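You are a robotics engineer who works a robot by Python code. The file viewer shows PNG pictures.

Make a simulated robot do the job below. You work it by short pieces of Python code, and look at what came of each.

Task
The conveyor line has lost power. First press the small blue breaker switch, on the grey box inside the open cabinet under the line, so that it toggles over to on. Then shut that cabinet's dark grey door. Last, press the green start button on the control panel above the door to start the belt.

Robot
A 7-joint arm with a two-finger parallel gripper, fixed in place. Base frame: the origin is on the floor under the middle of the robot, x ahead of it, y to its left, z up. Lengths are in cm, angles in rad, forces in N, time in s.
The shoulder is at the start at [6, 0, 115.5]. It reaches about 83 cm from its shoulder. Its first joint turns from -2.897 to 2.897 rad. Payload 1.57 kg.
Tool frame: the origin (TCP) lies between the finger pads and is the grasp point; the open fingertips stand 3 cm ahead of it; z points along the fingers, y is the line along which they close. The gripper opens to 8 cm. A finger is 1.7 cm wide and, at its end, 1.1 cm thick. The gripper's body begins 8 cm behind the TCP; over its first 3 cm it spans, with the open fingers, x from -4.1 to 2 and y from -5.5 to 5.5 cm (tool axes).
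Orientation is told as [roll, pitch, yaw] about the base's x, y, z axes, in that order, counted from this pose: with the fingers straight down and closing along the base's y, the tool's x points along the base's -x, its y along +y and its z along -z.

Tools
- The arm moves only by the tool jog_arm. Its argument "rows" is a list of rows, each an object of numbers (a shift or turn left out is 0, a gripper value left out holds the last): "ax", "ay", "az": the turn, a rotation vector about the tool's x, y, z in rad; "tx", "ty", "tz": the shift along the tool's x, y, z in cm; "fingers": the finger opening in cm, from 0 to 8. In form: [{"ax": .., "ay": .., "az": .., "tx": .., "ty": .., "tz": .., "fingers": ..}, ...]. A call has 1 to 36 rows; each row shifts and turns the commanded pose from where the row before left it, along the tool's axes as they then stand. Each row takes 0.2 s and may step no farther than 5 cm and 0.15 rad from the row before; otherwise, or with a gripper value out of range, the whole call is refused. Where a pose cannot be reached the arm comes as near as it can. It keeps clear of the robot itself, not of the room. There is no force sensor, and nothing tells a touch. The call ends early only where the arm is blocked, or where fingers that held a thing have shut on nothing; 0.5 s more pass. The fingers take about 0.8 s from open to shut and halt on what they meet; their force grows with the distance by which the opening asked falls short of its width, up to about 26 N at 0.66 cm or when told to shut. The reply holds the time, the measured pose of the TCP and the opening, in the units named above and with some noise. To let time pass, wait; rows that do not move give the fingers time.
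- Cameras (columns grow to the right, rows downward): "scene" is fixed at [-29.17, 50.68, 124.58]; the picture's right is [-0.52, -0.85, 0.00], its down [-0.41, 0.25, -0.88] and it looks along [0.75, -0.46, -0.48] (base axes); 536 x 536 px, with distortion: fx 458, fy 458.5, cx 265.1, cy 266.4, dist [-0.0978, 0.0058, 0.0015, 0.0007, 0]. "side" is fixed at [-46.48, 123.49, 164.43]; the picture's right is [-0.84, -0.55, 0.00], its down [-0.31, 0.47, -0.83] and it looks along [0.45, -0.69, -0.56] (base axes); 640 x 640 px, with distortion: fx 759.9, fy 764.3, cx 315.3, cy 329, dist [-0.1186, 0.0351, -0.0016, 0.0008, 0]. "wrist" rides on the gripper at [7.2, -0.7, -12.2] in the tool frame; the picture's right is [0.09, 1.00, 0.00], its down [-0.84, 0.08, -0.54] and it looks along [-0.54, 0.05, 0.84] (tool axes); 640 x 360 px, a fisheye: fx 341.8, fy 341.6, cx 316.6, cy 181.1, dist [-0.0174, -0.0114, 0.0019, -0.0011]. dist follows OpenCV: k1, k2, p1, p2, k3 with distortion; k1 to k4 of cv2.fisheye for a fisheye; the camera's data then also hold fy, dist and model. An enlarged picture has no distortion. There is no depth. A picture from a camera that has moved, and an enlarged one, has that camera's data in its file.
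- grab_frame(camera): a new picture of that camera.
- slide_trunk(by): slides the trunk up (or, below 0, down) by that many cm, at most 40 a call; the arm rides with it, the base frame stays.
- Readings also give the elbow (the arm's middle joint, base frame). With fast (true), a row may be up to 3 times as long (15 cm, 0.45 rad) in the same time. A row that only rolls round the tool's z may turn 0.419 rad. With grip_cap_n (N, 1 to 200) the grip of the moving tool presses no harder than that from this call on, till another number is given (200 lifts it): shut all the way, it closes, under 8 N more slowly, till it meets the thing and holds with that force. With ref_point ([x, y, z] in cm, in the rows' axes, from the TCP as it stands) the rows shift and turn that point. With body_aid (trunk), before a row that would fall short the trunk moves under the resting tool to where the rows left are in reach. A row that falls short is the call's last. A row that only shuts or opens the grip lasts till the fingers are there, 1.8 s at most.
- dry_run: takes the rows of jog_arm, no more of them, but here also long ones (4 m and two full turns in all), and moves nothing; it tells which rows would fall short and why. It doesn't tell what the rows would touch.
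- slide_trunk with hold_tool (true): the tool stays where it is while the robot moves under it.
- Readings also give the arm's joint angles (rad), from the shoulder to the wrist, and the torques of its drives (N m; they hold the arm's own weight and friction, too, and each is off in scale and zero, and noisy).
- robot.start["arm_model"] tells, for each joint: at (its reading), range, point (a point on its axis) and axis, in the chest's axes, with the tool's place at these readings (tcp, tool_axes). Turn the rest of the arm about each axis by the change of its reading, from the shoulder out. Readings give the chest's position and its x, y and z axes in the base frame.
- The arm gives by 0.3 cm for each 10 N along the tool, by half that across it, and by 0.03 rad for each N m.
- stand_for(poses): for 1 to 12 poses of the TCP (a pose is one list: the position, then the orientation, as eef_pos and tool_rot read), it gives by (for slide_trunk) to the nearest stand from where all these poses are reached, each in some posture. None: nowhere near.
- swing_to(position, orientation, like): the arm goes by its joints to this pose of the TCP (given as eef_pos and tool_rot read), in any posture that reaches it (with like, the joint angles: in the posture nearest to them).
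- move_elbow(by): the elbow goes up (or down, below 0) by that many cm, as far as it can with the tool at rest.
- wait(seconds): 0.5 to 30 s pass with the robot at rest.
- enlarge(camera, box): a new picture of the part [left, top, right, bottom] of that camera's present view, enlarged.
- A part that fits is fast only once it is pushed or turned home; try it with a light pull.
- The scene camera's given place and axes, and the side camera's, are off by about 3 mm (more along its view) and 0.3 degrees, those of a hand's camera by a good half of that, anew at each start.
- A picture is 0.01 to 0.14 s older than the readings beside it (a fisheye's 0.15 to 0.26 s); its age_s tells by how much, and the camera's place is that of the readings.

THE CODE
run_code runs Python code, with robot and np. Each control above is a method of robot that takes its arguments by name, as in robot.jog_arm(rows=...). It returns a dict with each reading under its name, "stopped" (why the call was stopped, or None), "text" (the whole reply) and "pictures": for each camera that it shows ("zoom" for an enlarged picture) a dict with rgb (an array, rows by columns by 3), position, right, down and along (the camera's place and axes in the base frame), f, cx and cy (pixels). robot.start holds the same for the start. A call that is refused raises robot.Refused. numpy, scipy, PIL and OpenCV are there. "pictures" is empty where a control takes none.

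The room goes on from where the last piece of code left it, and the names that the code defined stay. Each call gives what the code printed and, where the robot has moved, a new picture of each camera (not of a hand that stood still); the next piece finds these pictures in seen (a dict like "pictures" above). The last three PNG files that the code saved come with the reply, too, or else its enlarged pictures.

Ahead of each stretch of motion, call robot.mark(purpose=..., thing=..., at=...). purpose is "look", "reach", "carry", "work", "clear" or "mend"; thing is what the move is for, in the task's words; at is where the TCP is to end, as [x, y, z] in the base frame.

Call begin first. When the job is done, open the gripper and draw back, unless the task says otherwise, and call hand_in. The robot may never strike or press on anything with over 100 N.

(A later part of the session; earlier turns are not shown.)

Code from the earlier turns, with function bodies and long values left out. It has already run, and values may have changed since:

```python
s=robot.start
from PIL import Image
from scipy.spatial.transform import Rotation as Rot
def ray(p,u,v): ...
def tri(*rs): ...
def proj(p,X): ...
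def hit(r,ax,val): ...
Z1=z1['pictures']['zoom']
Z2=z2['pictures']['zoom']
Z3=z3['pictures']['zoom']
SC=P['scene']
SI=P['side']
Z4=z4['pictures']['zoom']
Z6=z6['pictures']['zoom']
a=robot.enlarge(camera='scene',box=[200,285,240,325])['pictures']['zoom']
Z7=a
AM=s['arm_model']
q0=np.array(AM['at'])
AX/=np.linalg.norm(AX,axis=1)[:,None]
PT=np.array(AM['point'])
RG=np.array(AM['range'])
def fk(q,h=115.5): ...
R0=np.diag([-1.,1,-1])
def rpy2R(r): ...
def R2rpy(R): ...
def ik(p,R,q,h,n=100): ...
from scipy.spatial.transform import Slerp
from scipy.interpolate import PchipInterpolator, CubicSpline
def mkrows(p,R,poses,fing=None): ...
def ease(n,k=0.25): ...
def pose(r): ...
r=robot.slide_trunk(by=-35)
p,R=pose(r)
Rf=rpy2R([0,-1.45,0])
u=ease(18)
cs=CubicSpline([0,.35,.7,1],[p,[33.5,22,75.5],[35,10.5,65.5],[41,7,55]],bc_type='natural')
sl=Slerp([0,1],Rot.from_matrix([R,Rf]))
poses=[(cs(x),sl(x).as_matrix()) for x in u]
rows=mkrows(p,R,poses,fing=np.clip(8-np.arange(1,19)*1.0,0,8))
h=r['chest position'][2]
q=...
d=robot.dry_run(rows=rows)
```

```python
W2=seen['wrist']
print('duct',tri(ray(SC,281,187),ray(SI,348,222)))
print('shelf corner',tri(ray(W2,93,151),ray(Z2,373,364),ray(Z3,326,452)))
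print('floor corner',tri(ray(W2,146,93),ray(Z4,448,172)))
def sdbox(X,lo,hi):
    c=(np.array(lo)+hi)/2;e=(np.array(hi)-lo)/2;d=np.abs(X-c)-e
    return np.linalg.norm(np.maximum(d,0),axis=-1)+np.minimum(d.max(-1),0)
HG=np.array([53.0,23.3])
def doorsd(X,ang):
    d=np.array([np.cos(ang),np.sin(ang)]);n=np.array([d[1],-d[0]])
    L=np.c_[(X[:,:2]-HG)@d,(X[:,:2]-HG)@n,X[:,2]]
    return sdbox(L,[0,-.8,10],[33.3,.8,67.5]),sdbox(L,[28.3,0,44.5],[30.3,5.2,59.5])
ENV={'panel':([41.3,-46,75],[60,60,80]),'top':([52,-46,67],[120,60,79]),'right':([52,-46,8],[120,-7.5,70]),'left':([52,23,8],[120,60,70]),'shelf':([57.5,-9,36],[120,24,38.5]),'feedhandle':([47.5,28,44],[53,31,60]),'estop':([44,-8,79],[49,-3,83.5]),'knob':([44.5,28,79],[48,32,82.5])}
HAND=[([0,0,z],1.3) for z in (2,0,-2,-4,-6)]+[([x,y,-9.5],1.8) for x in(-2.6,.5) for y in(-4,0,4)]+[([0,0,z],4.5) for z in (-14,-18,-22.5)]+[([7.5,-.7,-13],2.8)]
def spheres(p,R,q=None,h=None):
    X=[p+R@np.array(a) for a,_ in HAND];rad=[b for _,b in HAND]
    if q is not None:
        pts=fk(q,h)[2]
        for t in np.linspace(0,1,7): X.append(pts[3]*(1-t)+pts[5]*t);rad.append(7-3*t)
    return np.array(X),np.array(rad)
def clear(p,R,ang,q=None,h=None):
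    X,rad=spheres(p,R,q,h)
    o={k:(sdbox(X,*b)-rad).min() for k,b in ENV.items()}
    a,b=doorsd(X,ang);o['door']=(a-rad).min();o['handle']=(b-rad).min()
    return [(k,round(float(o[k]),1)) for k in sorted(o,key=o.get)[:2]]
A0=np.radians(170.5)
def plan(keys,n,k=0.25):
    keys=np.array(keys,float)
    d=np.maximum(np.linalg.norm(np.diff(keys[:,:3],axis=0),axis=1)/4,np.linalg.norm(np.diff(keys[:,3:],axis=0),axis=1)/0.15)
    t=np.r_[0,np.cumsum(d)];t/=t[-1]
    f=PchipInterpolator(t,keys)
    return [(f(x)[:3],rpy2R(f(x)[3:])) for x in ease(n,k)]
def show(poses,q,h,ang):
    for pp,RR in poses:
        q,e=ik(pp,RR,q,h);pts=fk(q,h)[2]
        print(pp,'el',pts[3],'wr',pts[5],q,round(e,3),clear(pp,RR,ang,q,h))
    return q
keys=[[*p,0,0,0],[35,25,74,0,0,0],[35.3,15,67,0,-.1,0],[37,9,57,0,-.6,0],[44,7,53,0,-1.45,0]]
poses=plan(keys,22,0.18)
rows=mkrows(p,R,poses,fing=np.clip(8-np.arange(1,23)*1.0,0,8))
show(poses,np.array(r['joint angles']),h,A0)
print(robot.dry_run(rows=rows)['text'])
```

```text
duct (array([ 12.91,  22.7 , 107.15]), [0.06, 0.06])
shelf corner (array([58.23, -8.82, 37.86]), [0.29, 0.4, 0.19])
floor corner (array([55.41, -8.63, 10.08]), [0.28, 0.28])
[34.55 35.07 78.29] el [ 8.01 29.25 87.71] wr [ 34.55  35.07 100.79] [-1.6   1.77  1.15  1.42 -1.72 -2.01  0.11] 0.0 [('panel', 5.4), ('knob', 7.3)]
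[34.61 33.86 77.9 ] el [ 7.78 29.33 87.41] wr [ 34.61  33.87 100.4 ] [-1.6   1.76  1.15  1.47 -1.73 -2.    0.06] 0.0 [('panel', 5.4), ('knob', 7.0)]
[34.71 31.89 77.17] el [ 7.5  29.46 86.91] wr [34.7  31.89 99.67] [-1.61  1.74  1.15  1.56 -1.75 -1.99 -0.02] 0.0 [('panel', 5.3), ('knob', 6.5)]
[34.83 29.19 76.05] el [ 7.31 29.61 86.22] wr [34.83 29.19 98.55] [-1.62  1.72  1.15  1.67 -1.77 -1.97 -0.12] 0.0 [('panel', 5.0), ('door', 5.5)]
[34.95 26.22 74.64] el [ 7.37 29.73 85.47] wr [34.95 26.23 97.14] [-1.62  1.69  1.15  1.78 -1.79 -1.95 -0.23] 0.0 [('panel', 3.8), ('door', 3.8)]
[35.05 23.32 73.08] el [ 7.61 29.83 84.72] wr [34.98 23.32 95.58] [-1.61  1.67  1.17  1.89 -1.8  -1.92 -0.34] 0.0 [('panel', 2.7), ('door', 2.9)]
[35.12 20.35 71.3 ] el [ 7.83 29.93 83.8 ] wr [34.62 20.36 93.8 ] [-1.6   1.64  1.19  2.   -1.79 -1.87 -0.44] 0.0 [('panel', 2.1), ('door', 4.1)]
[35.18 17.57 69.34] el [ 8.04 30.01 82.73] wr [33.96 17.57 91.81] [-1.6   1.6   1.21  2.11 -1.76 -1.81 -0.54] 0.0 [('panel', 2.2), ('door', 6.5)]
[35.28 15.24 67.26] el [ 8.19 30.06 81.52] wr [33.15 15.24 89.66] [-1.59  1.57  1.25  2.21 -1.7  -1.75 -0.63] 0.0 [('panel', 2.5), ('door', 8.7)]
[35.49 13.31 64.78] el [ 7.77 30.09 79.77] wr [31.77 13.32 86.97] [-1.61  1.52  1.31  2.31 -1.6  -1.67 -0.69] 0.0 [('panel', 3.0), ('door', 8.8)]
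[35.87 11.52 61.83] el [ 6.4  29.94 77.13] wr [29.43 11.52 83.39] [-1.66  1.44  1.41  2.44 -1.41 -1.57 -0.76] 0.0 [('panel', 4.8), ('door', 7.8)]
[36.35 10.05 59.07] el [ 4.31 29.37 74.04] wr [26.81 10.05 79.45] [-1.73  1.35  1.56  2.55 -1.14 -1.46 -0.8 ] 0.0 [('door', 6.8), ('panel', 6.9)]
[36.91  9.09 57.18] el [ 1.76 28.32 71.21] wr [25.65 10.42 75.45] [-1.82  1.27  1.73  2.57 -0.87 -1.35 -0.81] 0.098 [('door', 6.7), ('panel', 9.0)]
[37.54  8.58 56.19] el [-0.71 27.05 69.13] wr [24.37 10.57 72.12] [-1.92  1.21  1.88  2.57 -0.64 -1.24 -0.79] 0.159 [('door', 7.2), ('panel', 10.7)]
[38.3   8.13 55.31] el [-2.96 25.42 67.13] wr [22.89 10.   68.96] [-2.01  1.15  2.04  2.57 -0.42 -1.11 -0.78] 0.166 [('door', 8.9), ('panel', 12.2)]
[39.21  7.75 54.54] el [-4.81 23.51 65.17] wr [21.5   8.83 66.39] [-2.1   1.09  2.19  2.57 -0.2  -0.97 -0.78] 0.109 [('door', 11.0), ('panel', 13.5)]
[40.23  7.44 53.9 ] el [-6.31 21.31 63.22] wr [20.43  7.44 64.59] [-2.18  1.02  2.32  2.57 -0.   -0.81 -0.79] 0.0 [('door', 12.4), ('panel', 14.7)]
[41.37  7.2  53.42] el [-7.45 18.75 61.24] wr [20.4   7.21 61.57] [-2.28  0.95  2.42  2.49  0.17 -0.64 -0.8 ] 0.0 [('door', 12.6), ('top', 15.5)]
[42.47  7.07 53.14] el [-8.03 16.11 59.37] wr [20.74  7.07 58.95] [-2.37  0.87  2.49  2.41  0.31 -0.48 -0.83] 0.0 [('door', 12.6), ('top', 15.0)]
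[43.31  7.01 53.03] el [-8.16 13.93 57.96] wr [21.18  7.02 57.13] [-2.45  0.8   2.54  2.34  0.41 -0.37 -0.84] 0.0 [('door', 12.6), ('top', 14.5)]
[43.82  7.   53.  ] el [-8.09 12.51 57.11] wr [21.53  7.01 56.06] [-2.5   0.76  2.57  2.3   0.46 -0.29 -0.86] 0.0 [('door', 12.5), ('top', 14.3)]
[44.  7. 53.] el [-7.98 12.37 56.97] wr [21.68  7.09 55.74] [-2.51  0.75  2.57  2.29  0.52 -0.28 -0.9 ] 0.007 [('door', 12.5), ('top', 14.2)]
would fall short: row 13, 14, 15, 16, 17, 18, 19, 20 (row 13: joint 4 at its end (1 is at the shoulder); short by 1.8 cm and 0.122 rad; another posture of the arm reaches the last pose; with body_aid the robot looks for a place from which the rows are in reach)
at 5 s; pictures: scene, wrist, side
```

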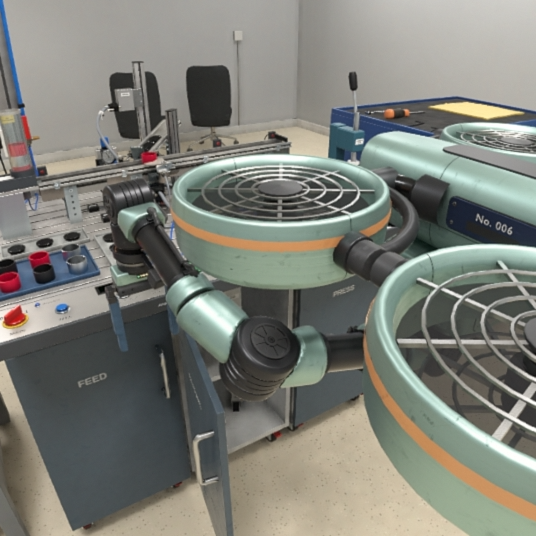

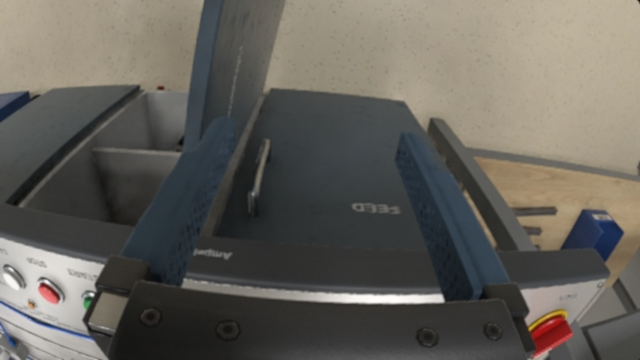

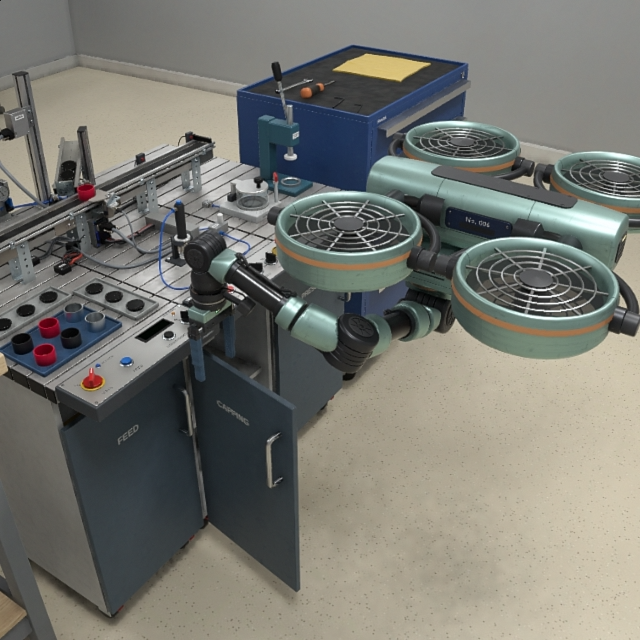

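```python
keys=[[*p,0,0,0],[34.8,25,74.5,0,0,0],[35.3,15.5,67.5,0,-.13,0],[41.5,10,57.5,0,-.62,0],[47.5,7,53,0,-1.3,0]]
poses=plan(keys,21,0.18)
rows=mkrows(p,R,poses,fing=np.clip(8-np.arange(1,22)*1.6,0,8))
show(poses,np.array(r['joint angles']),h,A0)
d=robot.dry_run(rows=rows);print(d)
if 'row ' not in d['text'].split('(')[0] or 'none' in d['text']:
    robot.mark(purpose='reach',thing='small blue breaker switch',at=[47.5,7,53])
    r=robot.jog_arm(rows=rows);print(r['text']);cp,cR=poses[-1]
```

```text
[34.54 35.05 78.32] el [ 8.   29.24 87.74] wr [ 34.53  35.06 100.82] [-1.6   1.77  1.15  1.42 -1.72 -2.01  0.11] 0.0 [('panel', 5.5), ('knob', 7.3)]
[34.56 33.82 78.  ] el [ 7.74 29.32 87.47] wr [ 34.55  33.82 100.5 ] [-1.61  1.76  1.15  1.47 -1.73 -2.    0.06] 0.0 [('panel', 5.4), ('knob', 7.1)]
[34.6  31.8  77.38] el [ 7.43 29.44 87.02] wr [34.6  31.8  99.88] [-1.62  1.74  1.14  1.56 -1.75 -2.   -0.02] 0.0 [('panel', 5.4), ('knob', 6.7)]
[34.67 29.06 76.36] el [ 7.22 29.58 86.39] wr [34.67 29.06 98.86] [-1.62  1.72  1.14  1.67 -1.78 -1.98 -0.13] 0.0 [('panel', 5.3), ('door', 5.8)]
[34.76 26.21 75.1 ] el [ 7.26 29.7  85.73] wr [34.75 26.21 97.6 ] [-1.62  1.7   1.14  1.78 -1.8  -1.95 -0.23] 0.0 [('panel', 4.3), ('door', 4.3)]
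[34.85 23.45 73.67] el [ 7.46 29.8  85.04] wr [34.76 23.45 96.17] [-1.61  1.68  1.16  1.88 -1.81 -1.92 -0.33] 0.0 [('panel', 3.2), ('door', 3.3)]
[34.95 20.65 71.94] el [ 7.53 29.92 84.09] wr [34.3  20.66 94.43] [-1.61  1.65  1.17  1.99 -1.8  -1.87 -0.43] 0.0 [('panel', 2.5), ('door', 4.1)]
[35.07 18.04 69.98] el [ 7.52 30.03 82.92] wr [33.51 18.04 92.43] [-1.61  1.61  1.2   2.11 -1.77 -1.81 -0.53] 0.0 [('panel', 2.5), ('door', 6.0)]
[35.25 15.85 67.91] el [ 7.44 30.1  81.59] wr [32.56 15.86 90.25] [-1.62  1.57  1.23  2.21 -1.71 -1.74 -0.6 ] 0.0 [('panel', 2.8), ('door', 8.1)]
[35.88 14.14 65.58] el [ 7.24 30.12 79.89] wr [31.6  14.15 87.67] [-1.63  1.52  1.29  2.3  -1.6  -1.67 -0.66] 0.0 [('panel', 2.9), ('door', 8.7)]
[37.38 12.62 62.81] el [ 6.91 29.97 77.48] wr [30.62 12.62 84.26] [-1.64  1.45  1.38  2.38 -1.42 -1.56 -0.71] 0.0 [('panel', 3.1), ('door', 7.8)]
[39.27 11.32 60.11] el [ 6.34 29.55 74.66] wr [29.65 11.32 80.45] [-1.66  1.36  1.5   2.44 -1.18 -1.45 -0.75] 0.0 [('panel', 3.8), ('door', 5.8)]
[41.02 10.29 58.  ] el [ 5.5  28.84 71.86] wr [28.74 10.29 76.86] [-1.69  1.28  1.63  2.48 -0.94 -1.34 -0.78] 0.0 [('door', 4.5), ('panel', 5.0)]
[42.29  9.51 56.72] el [ 4.43 27.95 69.46] wr [27.86  9.51 73.98] [-1.73  1.21  1.75  2.5  -0.73 -1.25 -0.8 ] 0.0 [('door', 4.5), ('panel', 6.5)]
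[43.47  8.78 55.59] el [ 3.22 26.75 67.01] wr [27.1   8.78 71.02] [-1.78  1.13  1.87  2.49 -0.51 -1.15 -0.81] 0.0 [('door', 5.5), ('panel', 8.2)]
[44.58  8.12 54.58] el [ 1.89 25.2  64.61] wr [26.51  8.13 67.99] [-1.84  1.05  1.99  2.47 -0.3  -1.04 -0.81] 0.0 [('door', 7.1), ('panel', 10.0)]
[45.62  7.58 53.78] el [ 0.51 23.34 62.36] wr [26.09  7.59 64.96] [-1.91  0.97  2.1   2.43 -0.1  -0.9  -0.82] 0.0 [('door', 8.7), ('handle', 11.2)]
[46.5   7.22 53.26] el [-0.71 21.36 60.45] wr [25.87  7.23 62.25] [-1.98  0.89  2.19  2.38  0.07 -0.77 -0.84] 0.0 [('door', 10.1), ('handle', 12.1)]
[47.07  7.06 53.05] el [-1.51 19.77 59.16] wr [25.81  7.07 60.41] [-2.04  0.84  2.25  2.33  0.19 -0.67 -0.86] 0.0 [('door', 11.1), ('handle', 13.0)]
[47.4   7.01 53.  ] el [-1.95 18.73 58.4 ] wr [25.81  7.01 59.36] [-2.08  0.8   2.28  2.3   0.26 -0.6  -0.88] 0.0 [('door', 11.7), ('top', 13.4)]
[47.5  7.  53. ] el [-2.09 18.37 58.15] wr [25.82  7.01 59.02] [-2.1   0.79  2.29  2.29  0.28 -0.58 -0.88] 0.0 [('door', 11.8), ('top', 13.4)]
{'stopped': None, 'text': 'every row is in reach', 'every row is in reach': '', 'pictures': {}}
at 5 s; pictures: scene, wrist, side
```

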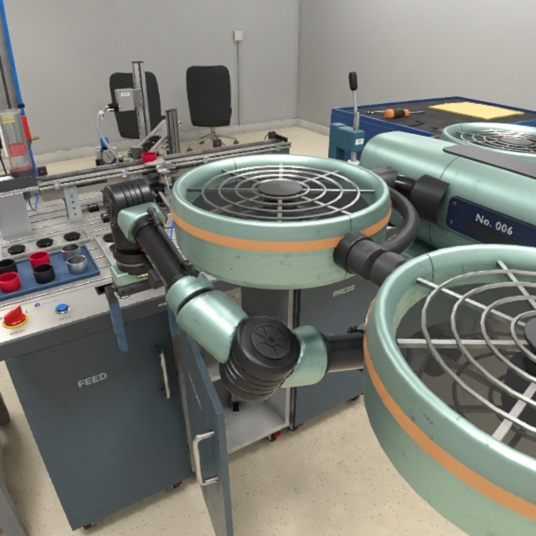

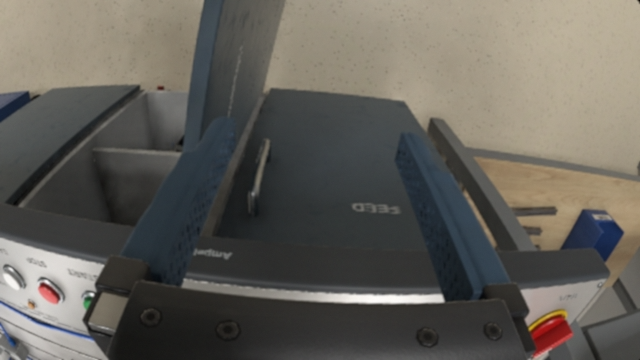

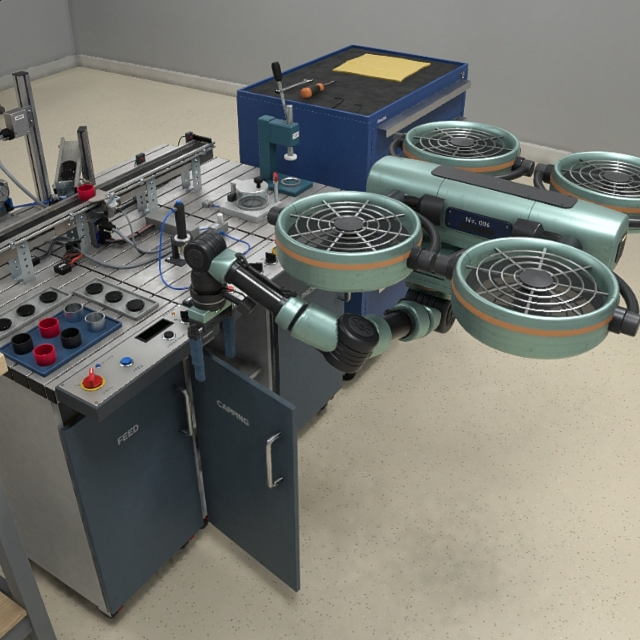

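```python
rows=mkrows(p,R,poses,fing=np.clip(8-np.arange(1,22)*1.0,4,8))
robot.mark(purpose='reach',thing='small blue breaker switch',at=[47.5,7,53])
r=robot.jog_arm(rows=rows);print(r['text']);cp,cR=poses[-1]
```

```text
clock: 9.5
eef_pos: [47.6, 7.01, 52.84]
tool_rot: [0.006, -1.305, -0.007]
gripper_width: 3.95
joint angles: [-2.014, 0.866, 2.279, 2.292, 0.38, -0.606, -1.052]
joint torques: [-0.18, 3.42, -5.15, 5.35, 0.43, 0.75, -0.06]
elbow: [-1.04, 20.59, 59.32]
joints allow a turn about the tool's z of: [5.236, -2.967]
trunk travel left (down, up): [-18.0, 81.0]
chest position: [0.11, 0.01, 80.6]
chest axes: [[1.0, 0.0, 0.0], [0.0, 1.0, 0.0], [0.0, 0.0, 1.0]]
at 9 s; pictures: scene, wrist, side
```

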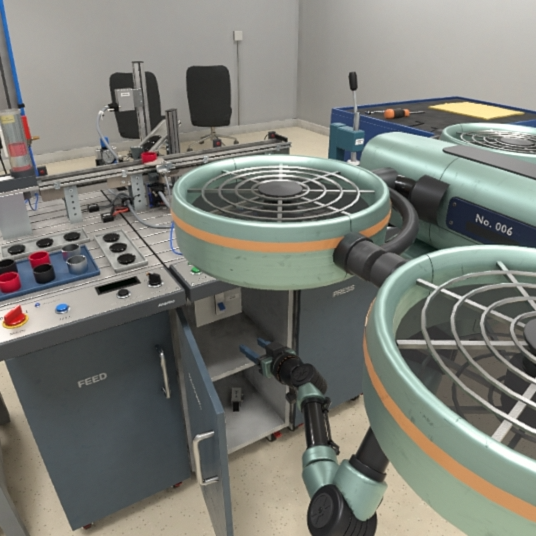

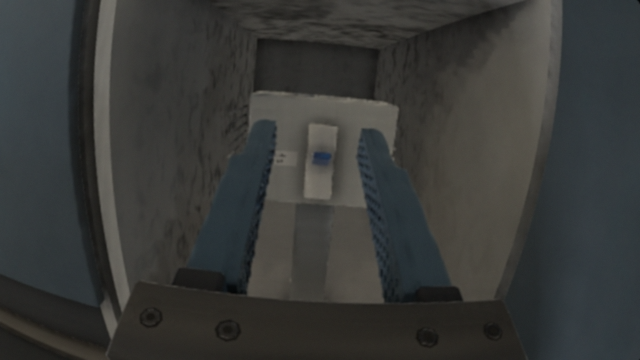

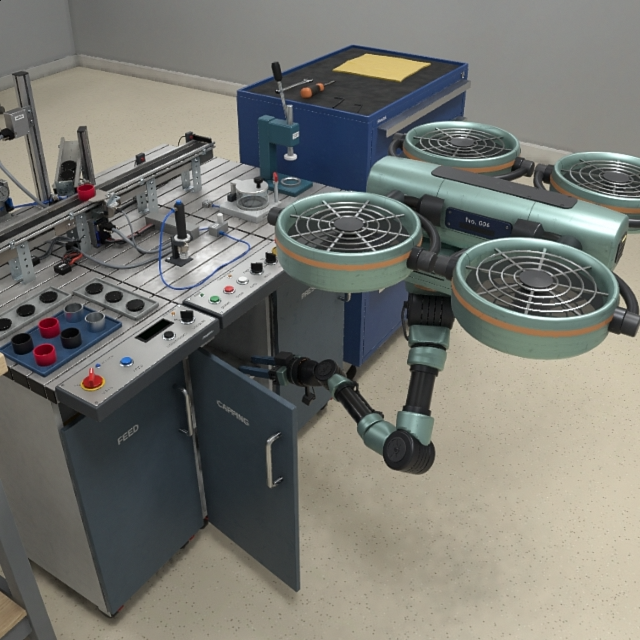

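```python
W3=seen['wrist']
def zoom(cam,box,name,gain=1.0):
    z=robot.enlarge(camera=cam,box=box)['pictures']['zoom']
    Image.fromarray(np.clip(z['rgb']*float(gain),0,255).astype('uint8')).save(name);return z
Z8=zoom('wrist',[270,110,370,210],'a.png',2)
Z9=zoom('wrist',[230,70,410,250],'b.png',2)
Z10=zoom('scene',[190,285,280,375],'c.png',1.5)
```

```text
at 9 s; pictures: a.png, b.png, c.png
```

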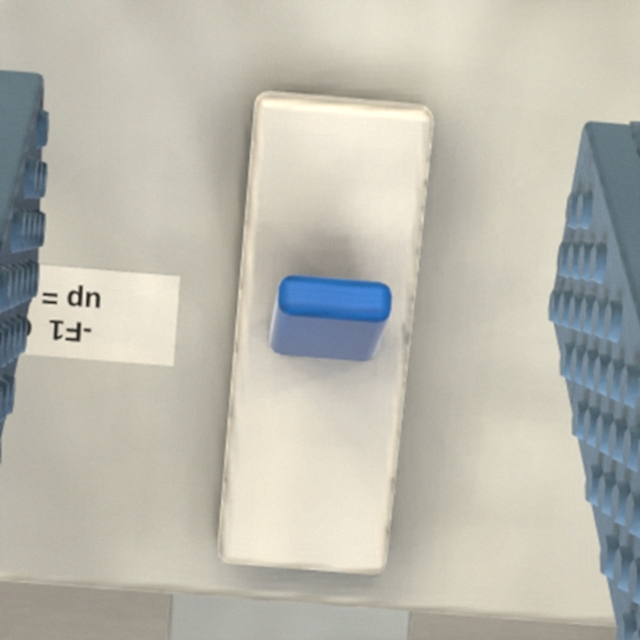

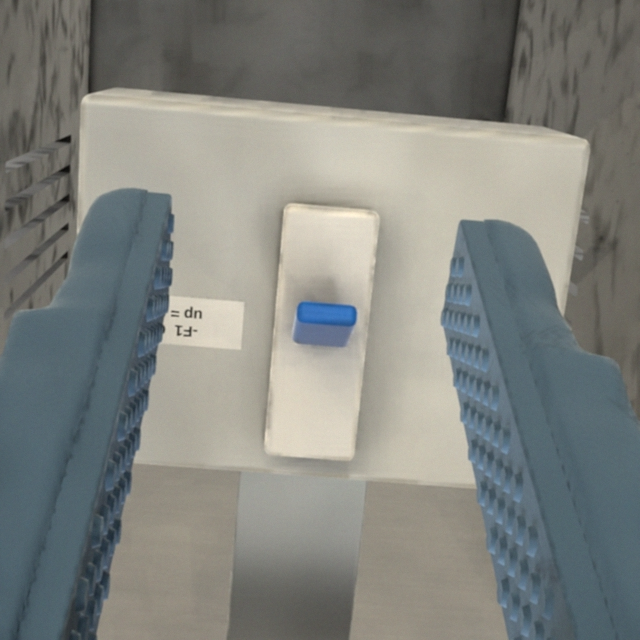

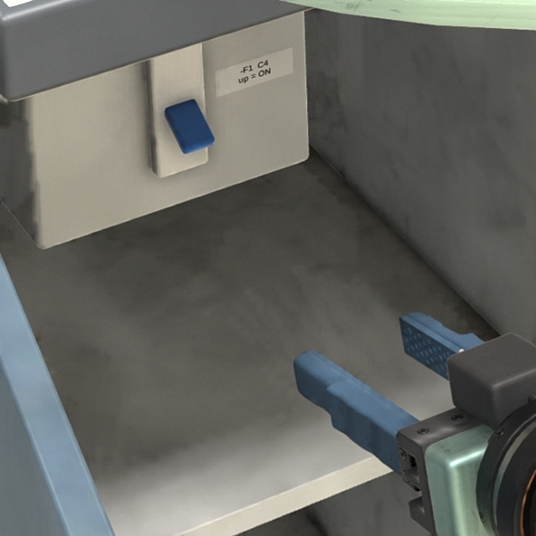

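```python
p,R=pose(r)
for n,t in [('-y top',[-.85,-2,3]),('-y bot',[.85,-2,3]),('+y top',[-.85,2,3]),('+y bot',[.85,2,3]),('+y bot outer',[.85,3.1,3])]:
    X=p+R@t;print(n,X,proj(Z10,X),proj(Z9,X))
for n,a,b in [('tip top +y',(280,335),(389,319)),('tip top -y',(346,314),(280,312)),('tip bot +y',(279,347),(389,284)),('tip bot -y',(341,328),(283,277)),('root +y',(234,244),(375,360)),('root -y',(302,224),(271,352)),('mod bot +y',(222,402),(430,112)),('mod bot -y',(330,364),(257,98)),('label',(352,219),(180,276)),('label top',(348,159),(174,366))]:
    print(n,tri(ray(Z7,*a),ray(Z8,*b)))
print('box',tri(ray(Z10,41,249),ray(Z9,588,142)),tri(ray(Z10,309,159),ray(Z9,83,98)))
print('tip -y bot',tri(ray(Z10,404,350),ray(Z9,170,194)))
```

```text
-y top [50.72  5.01 52.87] [[379.05 323.64]] [[164.7  285.95]]
-y bot [50.27  5.01 51.23] [[384.74 359.91]] [[167.51 180.19]]
+y top [50.72  9.01 52.88] [[296.43 354.64]] [[426.82 307.1 ]]
+y bot [50.27  9.01 51.23] [[302.54 391.37]] [[444.15 203.8 ]]
+y bot outer [50.28 10.11 51.24] [[279.47 400.19]] [[519.05 210.19]]
tip top +y (array([62.14,  8.61, 56.2 ]), [0.41, 0.41])
tip top -y (array([62.15,  7.13, 56.2 ]), [0.38, 0.38])
tip bot +y (array([62.34,  8.56, 55.77]), [0.42, 0.42])
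tip bot -y (array([62.36,  7.15, 55.76]), [0.37, 0.37])
root +y (array([64.03,  8.63, 57.29]), [0.41, 0.41])
root -y (array([64.03,  7.11, 57.27]), [0.39, 0.39])
mod bot +y (array([64.04,  9.07, 53.62]), [0.4, 0.4])
mod bot -y (array([64.13,  6.6 , 53.62]), [0.4, 0.4])
label (array([64.82,  5.66, 56.44]), [0.43, 0.43])
label top (array([64.89,  5.66, 57.84]), [0.43, 0.43])
box (array([64.8 , 14.65, 51.31]), [0.34, 0.34]) (array([64.9 ,  1.01, 51.3 ]), [0.44, 0.44])
tip -y bot (array([49.91,  4.69, 51.57]), [0.44, 0.44])
at 9 s; pictures: none, as the robot has not moved
```

```python
def perp(X,rr):
    o,d=rr;v=X-o;return v-d*(v@d)
dS=np.mean([perp(p+R@t,ray(Z10,*a)) for t,a in [([-.72,-1.98,3],(400,317)),([.72,-1.98,3],(404,350)),([-.72,1.98,3],(313,350))]],0)
dW=np.mean([perp(p+R@t,ray(Z9,*a)) for t,a in [([.72,-2.08,3],(170,194)),([.72,2.08,3],(461,221))]],0)
print(dS,dW);dWt=R.T@dW
def rS(z,u,v):
    o,d=ray(z,u,v);return o+dS,d
def rW(z,u,v,R):
    o,d=ray(z,u,v);return o+R@dWt,d
for n,a,b in [('tip top +y',(280,335),(389,319)),('tip top -y',(346,314),(280,312)),('tip bot +y',(279,347),(389,284)),('tip bot -y',(341,328),(283,277)),('root +y',(234,244),(375,360)),('root -y',(302,224),(271,352)),('mod bot +y',(222,402),(430,112)),('mod bot -y',(330,364),(257,98)),('label',(352,219),(180,276)),('label top',(348,159),(174,366))]:
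    print(n,tri(rS(Z7,*a),rW(Z8,*b,R)))
print('module top',hit(rW(Z8,300,568,R),0,64.3),'box top',hit(rW(Z8,290,598,R),0,65.1))
print('green',tri(rS(Z2,134,138),rW(Z6,280,484,R0)),tri(rS(Z2,134,138),rW(Z6,280,484,R0),ray(Z3,161,209)))
```

```text
[ 0.23  0.8  -0.25] [ 0.02 -0.16 -0.09]
tip top +y (array([62.59,  8.89, 55.99]), [0.05, 0.05])
tip top -y (array([62.58,  7.4 , 55.99]), [0.09, 0.09])
tip bot +y (array([62.8 ,  8.84, 55.55]), [0.04, 0.04])
tip bot -y (array([62.8 ,  7.42, 55.54]), [0.09, 0.09])
root +y (array([64.47,  8.91, 57.08]), [0.05, 0.05])
root -y (array([64.45,  7.38, 57.06]), [0.08, 0.08])
mod bot +y (array([64.57,  9.34, 53.37]), [0.05, 0.05])
mod bot -y (array([64.62,  6.86, 53.38]), [0.06, 0.06])
label (array([65.23,  5.92, 56.22]), [0.05, 0.05])
label top (array([65.28,  5.92, 57.64]), [0.05, 0.05])
module top [64.3   8.03 60.42] box top [65.1   7.96 61.23]
green (array([46.1 , 21.18, 79.83]), [0.23, 0.23]) (array([46.05, 21.17, 79.83]), [0.25, 0.22, 0.09])
at 9 s; pictures: none, as the robot has not moved
```

```python
keys=[[*p,*r['tool_rot']],[55,7.9,53.7,0,-1.48,0],[60.4,8.13,54.0,0,-1.53,0]]
poses=plan(keys,10,0.3)
rows=mkrows(p,R,poses,fing=0)
d=robot.dry_run(rows=rows);print(d['text'])
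show(poses[-1:],np.array(r['joint angles']),h,A0)
if d['text'].startswith('every row'):
    robot.mark(purpose='reach',thing='small blue breaker switch',at=[60.4,8.13,54.0])
    r=robot.jog_arm(rows=rows);print(r['text']);cp,cR=poses[-1]
    Za=zoom('wrist',[260,70,380,190],'a.png',2)
    Zb=zoom('scene',[200,290,250,340],'b.png',1.5)
```

```text
every row is in reach
[60.4   8.13 54.  ] el [ 8.39 14.19 54.15] wr [37.92  8.13 54.92] [-1.61  0.51  1.77  1.81  0.53 -0.29 -1.02] 0.0 [('top', 8.3), ('door', 8.7)]
clock: 11.7
eef_pos: [60.12, 8.2, 53.98]
tool_rot: [-0.02, -1.525, 0.023]
gripper_width: 0.0
joint angles: [-1.618, 0.525, 1.784, 1.826, 0.518, -0.311, -1.025]
joint torques: [0.32, 4.49, -4.33, 5.78, 0.14, 0.75, -0.06]
elbow: [8.28, 14.81, 54.12]
joints allow a turn about the tool's z of: [5.585, -4.887]
trunk travel left (down, up): [-18.0, 81.0]
chest position: [0.11, 0.01, 80.6]
chest axes: [[1.0, 0.0, 0.0], [0.0, 1.0, 0.0], [0.0, 0.0, 1.0]]
at 12 s; pictures: scene, wrist, side, a.png, b.png
```

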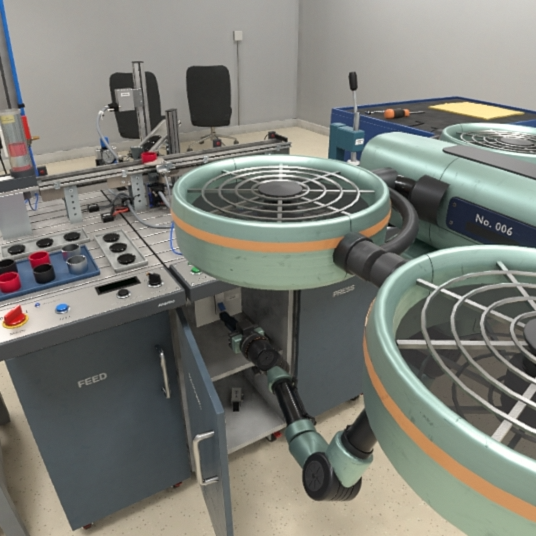

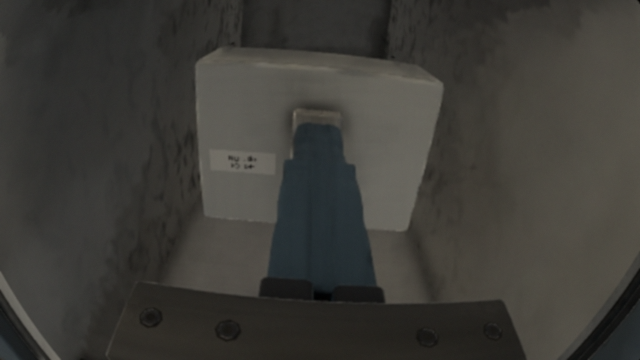

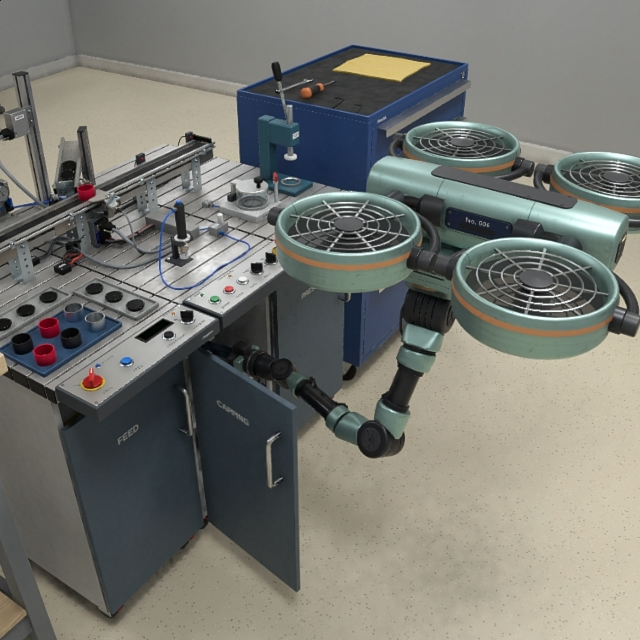

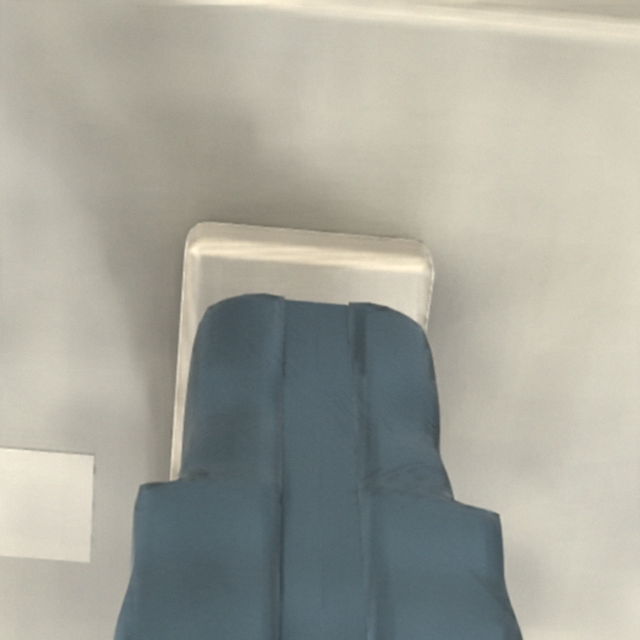

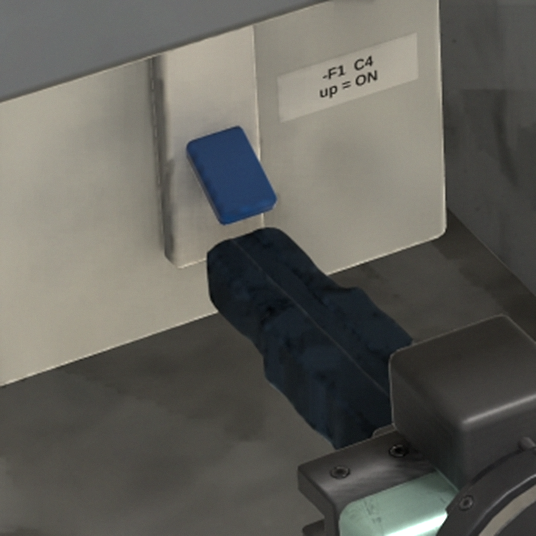

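```python
R3=R.copy()
p,R=pose(r)
print('tip top',p+R@[-.72,0,3],proj(Zb,p+R@[-.72,0,3]-dS))
print('label',tri(rW(Za,95,455,R),rS(Zb,282,123)),tri(rW(Za,90,562,R),rS(Zb,278,74)))
print('mod',tri(rW(Za,188,238,R),rS(Z7,330,364)),tri(rW(Za,433,258,R),rS(Zb,178,268)))
```

```text
tip top [63.15  8.21 54.56] [[243.18 241.8 ]]
label (array([65.43,  5.92, 56.03]), [0.05, 0.05]) (array([65.51,  5.91, 57.47]), [0.03, 0.03])
mod (array([64.82,  6.85, 53.19]), [0.03, 0.03]) (array([64.78,  9.34, 53.17]), [0.05, 0.05])
at 12 s; pictures: none, as the robot has not moved
```

```python
D=np.cumsum([[.45,0,.1],[.2,0,.35],[0,0,.45],[0,0,.45],[-.05,0,.45],[-.1,0,.4],[-.1,0,.25]],0)
poses=[(p+x,R) for x in D]
robot.mark(purpose='work',thing='small blue breaker switch',at=[float(x) for x in poses[-1][0]])
r=robot.jog_arm(rows=mkrows(p,R,poses));print(r['text'])
Zb=zoom('scene',[200,283,245,328],'b.png',1.5)
```

```text
clock: 13.5
eef_pos: [60.54, 8.2, 56.47]
tool_rot: [-0.03, -1.519, 0.033]
gripper_width: 0.0
joint angles: [-1.552, 0.616, 1.758, 1.881, 0.456, -0.405, -1.051]
joint torques: [-0.15, 6.55, -8.49, 8.18, 0.72, 1.41, 0.01]
elbow: [9.18, 16.81, 55.58]
joints allow a turn about the tool's z of: [5.585, -3.491]
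trunk travel left (down, up): [-18.0, 81.0]
chest position: [0.14, 0.01, 80.58]
chest axes: [[1.0, 0.0, -0.0006], [0.0, 1.0, 0.0], [0.0006, 0.0, 1.0]]
at 13 s; pictures: scene, wrist, side, b.png
```

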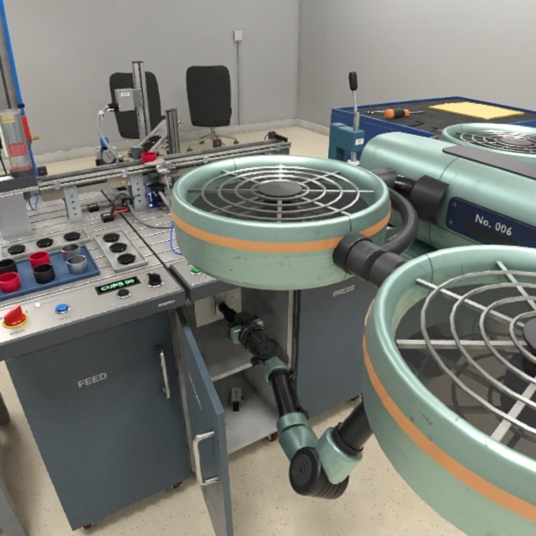

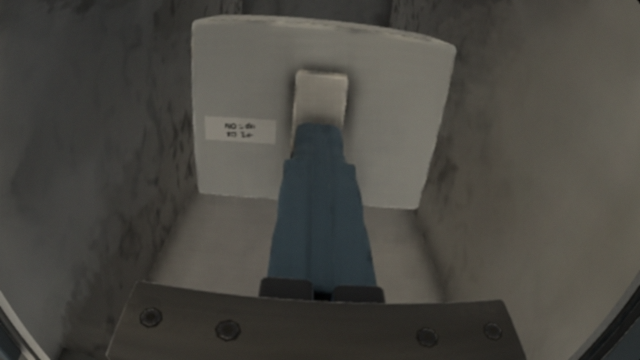

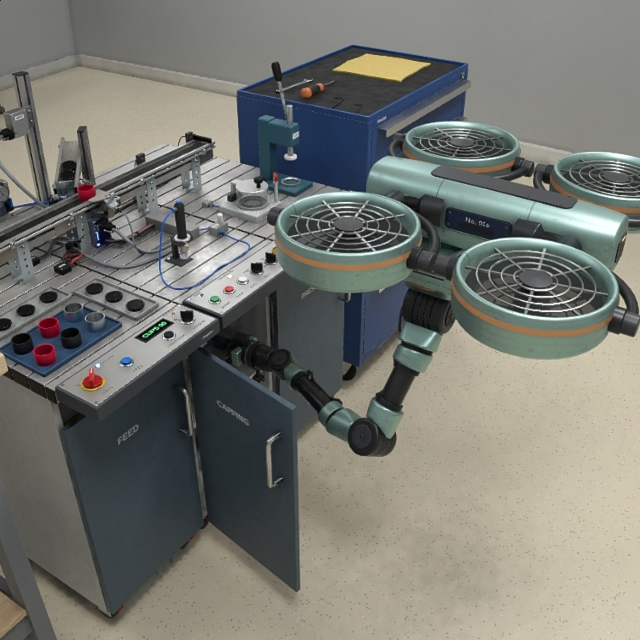

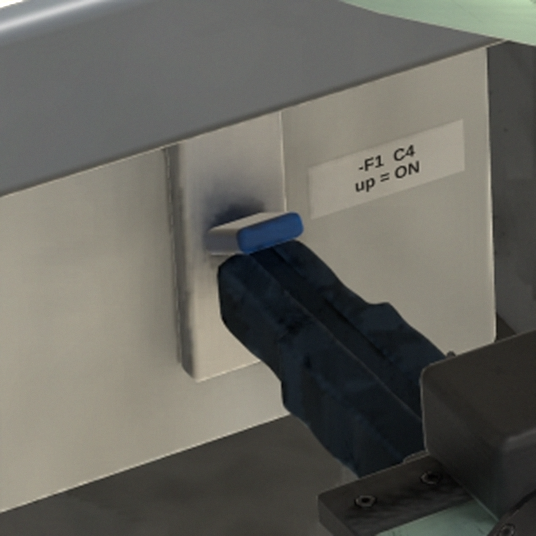

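```python
def crop(pic,box,k,name,gain=1):
    a=np.clip(pic['rgb'][box[1]:box[3],box[0]:box[2]]*float(gain),0,255).astype('uint8')
    Image.fromarray(a).resize((a.shape[1]*k,a.shape[0]*k),Image.BICUBIC).save(name)
crop(W2,[0,0,320,260],4,'a.png',1.4)
crop(W3,[0,0,640,200],2,'b.png',2)
Zc=zoom('side',[170,470,310,610],'c.png',1.4)
```

```text
at 13 s; pictures: a.png, b.png, c.png
```

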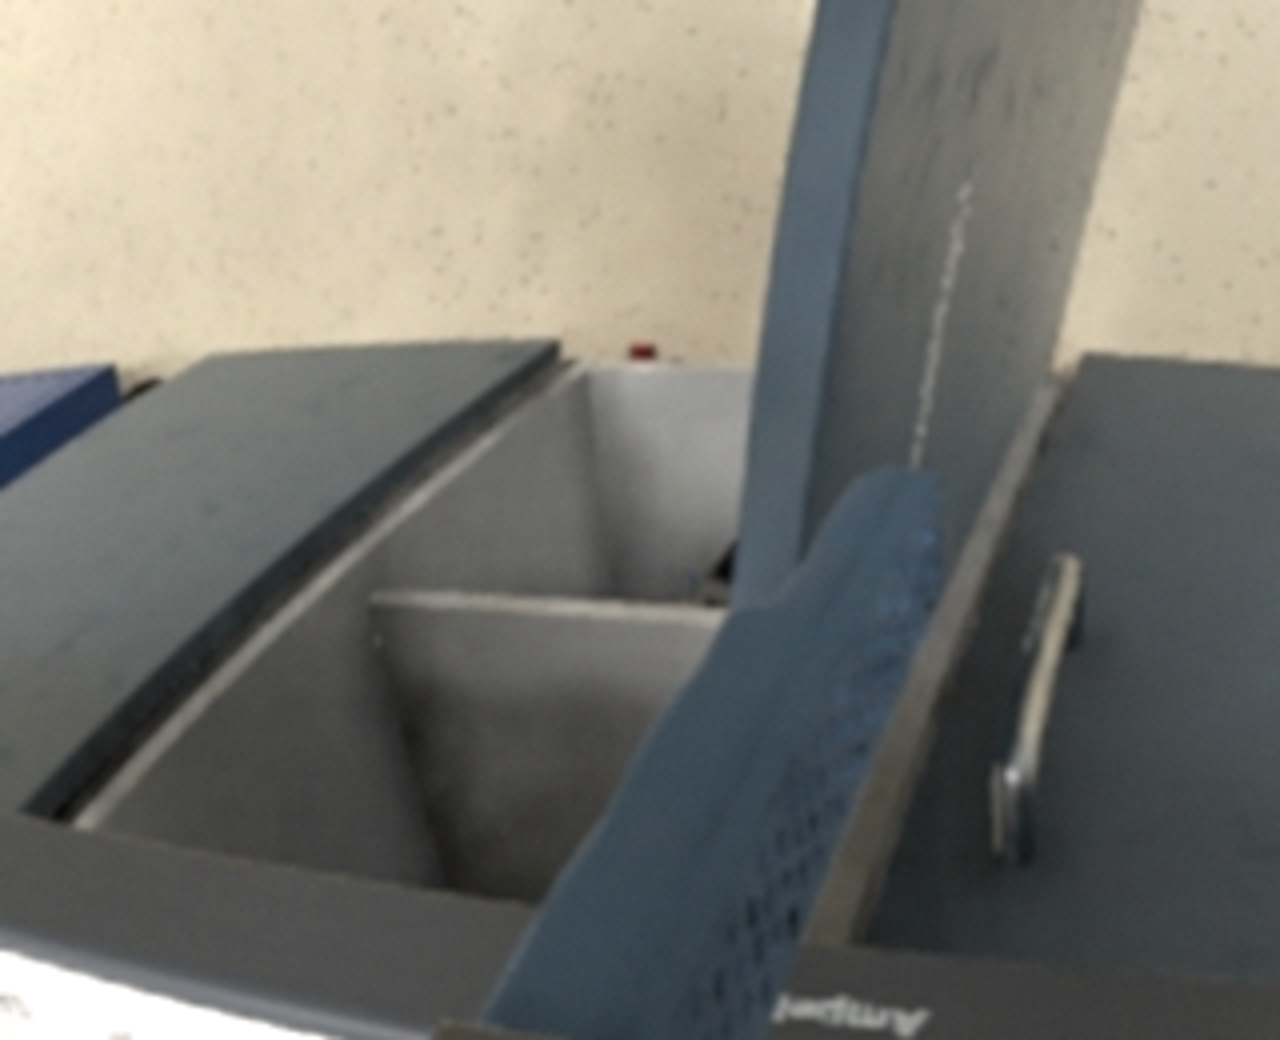

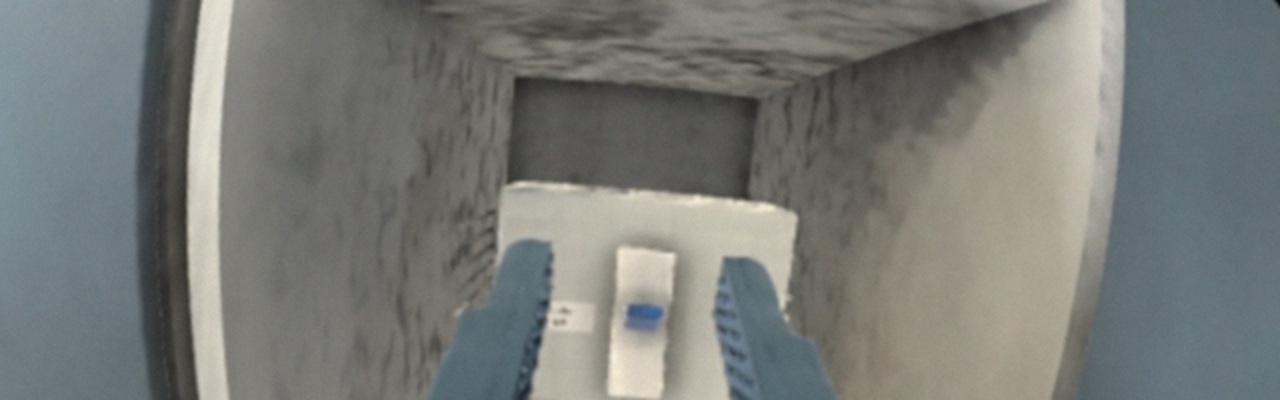

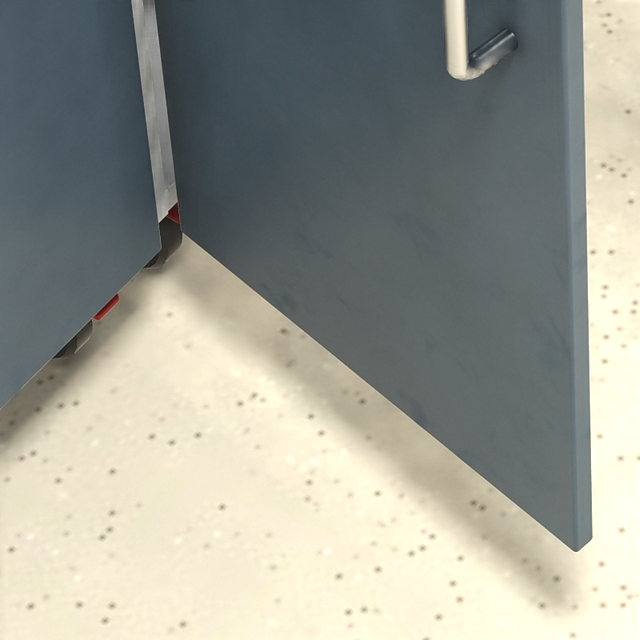

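```python
def flat(rr):
    o,d=rr;d=np.r_[d[:2],0];return np.r_[o[:2],0],d/np.linalg.norm(d)
w2=lambda u,v:rW(W2,u/4-.375,v/4-.375,R0)
w3=lambda u,v:rW(W3,u/2-.25,v/2-.25,R3)
print('press door front edge',tri(flat(w2(22,806)),flat(w2(250,583)),flat(w3(137,200))))
print('right wall inner edge',tri(flat(w2(92,830)),flat(w3(219,200))))
print('right wall outer edge',tri(flat(w2(74,824)),flat(w3(189,200))))
print('press bottom',tri(w2(557,340),rS(Z4,478,181)))
print('feed bottom',tri(w2(1087,353),ray(Zc,161,248)))
print('door hinge inner',[hit(w3(1118,150),0,x) for x in (53,54,55)],[hit(w3(1094,150),0,x) for x in (54,55)])
for z in (66.5,67,67.5):
    print(z,'outer top',[hit(w2(*a),2,z)[:2] for a in [(892,0),(835,280),(800,560)]],[hit(rW(Z6,*a,R0),2,z)[:2] for a in [(483,0),(420,368)]],hit(rS(Z4,231,140),2,z)[:2],hit(rS(Z1,6,232),2,z)[:2])
    print(z,'inner top',[hit(w2(*a),2,z)[:2] for a in [(818,0),(768,300),(733,600)]],hit(rS(Z4,253,134),2,z)[:2],hit(rS(Z1,35,226),2,z)[:2])
```

```text
press door front edge (array([52.45, -9.51,  0.  ]), [0.0, 0.0, 0.0])
right wall inner edge (array([54.21, -7.06,  0.  ]), [0.0, 0.0])
right wall outer edge (array([54.23, -8.43,  0.  ]), [0.0, 0.0])
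press bottom (array([52.54, -9.74, 10.89]), [0.22, 0.22])
feed bottom (array([52.95, 25.89,  9.67]), [0.01, 0.01])
door hinge inner [array([53.  , 23.28, 46.1 ]), array([54.  , 24.16, 45.95]), array([55.  , 25.04, 45.79])] [array([54.  , 22.91, 46.23]), array([55.  , 23.74, 46.1 ])]
66.5 outer top [array([28.33, 28.31]), array([33.63, 27.3 ]), array([39.56, 26.31])] [array([25.44, 28.91]), array([43.57, 25.75])] [21.53 29.83] [54.37 23.9 ]
66.5 inner top [array([28.3 , 26.93]), array([34.05, 25.94]), array([40.6, 24.7])] [21.29 28.67] [54.15 22.68]
67 outer top [array([28.31, 28.44]), array([33.5 , 27.45]), array([39.3 , 26.48])] [array([25.45, 28.96]), array([43.43, 25.82])] [21.09 30.02] [53.65 24.13]
67 inner top [array([28.28, 27.09]), array([33.9 , 26.12]), array([40.32, 24.91])] [20.86 28.86] [53.43 22.93]
67.5 outer top [array([28.28, 28.58]), array([33.36, 27.61]), array([39.05, 26.66])] [array([25.47, 29.01]), array([43.29, 25.9 ])] [20.66 30.21] [52.93 24.37]
67.5 inner top [array([28.25, 27.25]), array([33.76, 26.3 ]), array([40.04, 25.12])] [20.43 29.06] [52.71 23.18]
at 13 s; pictures: none, as the robot has not moved
```

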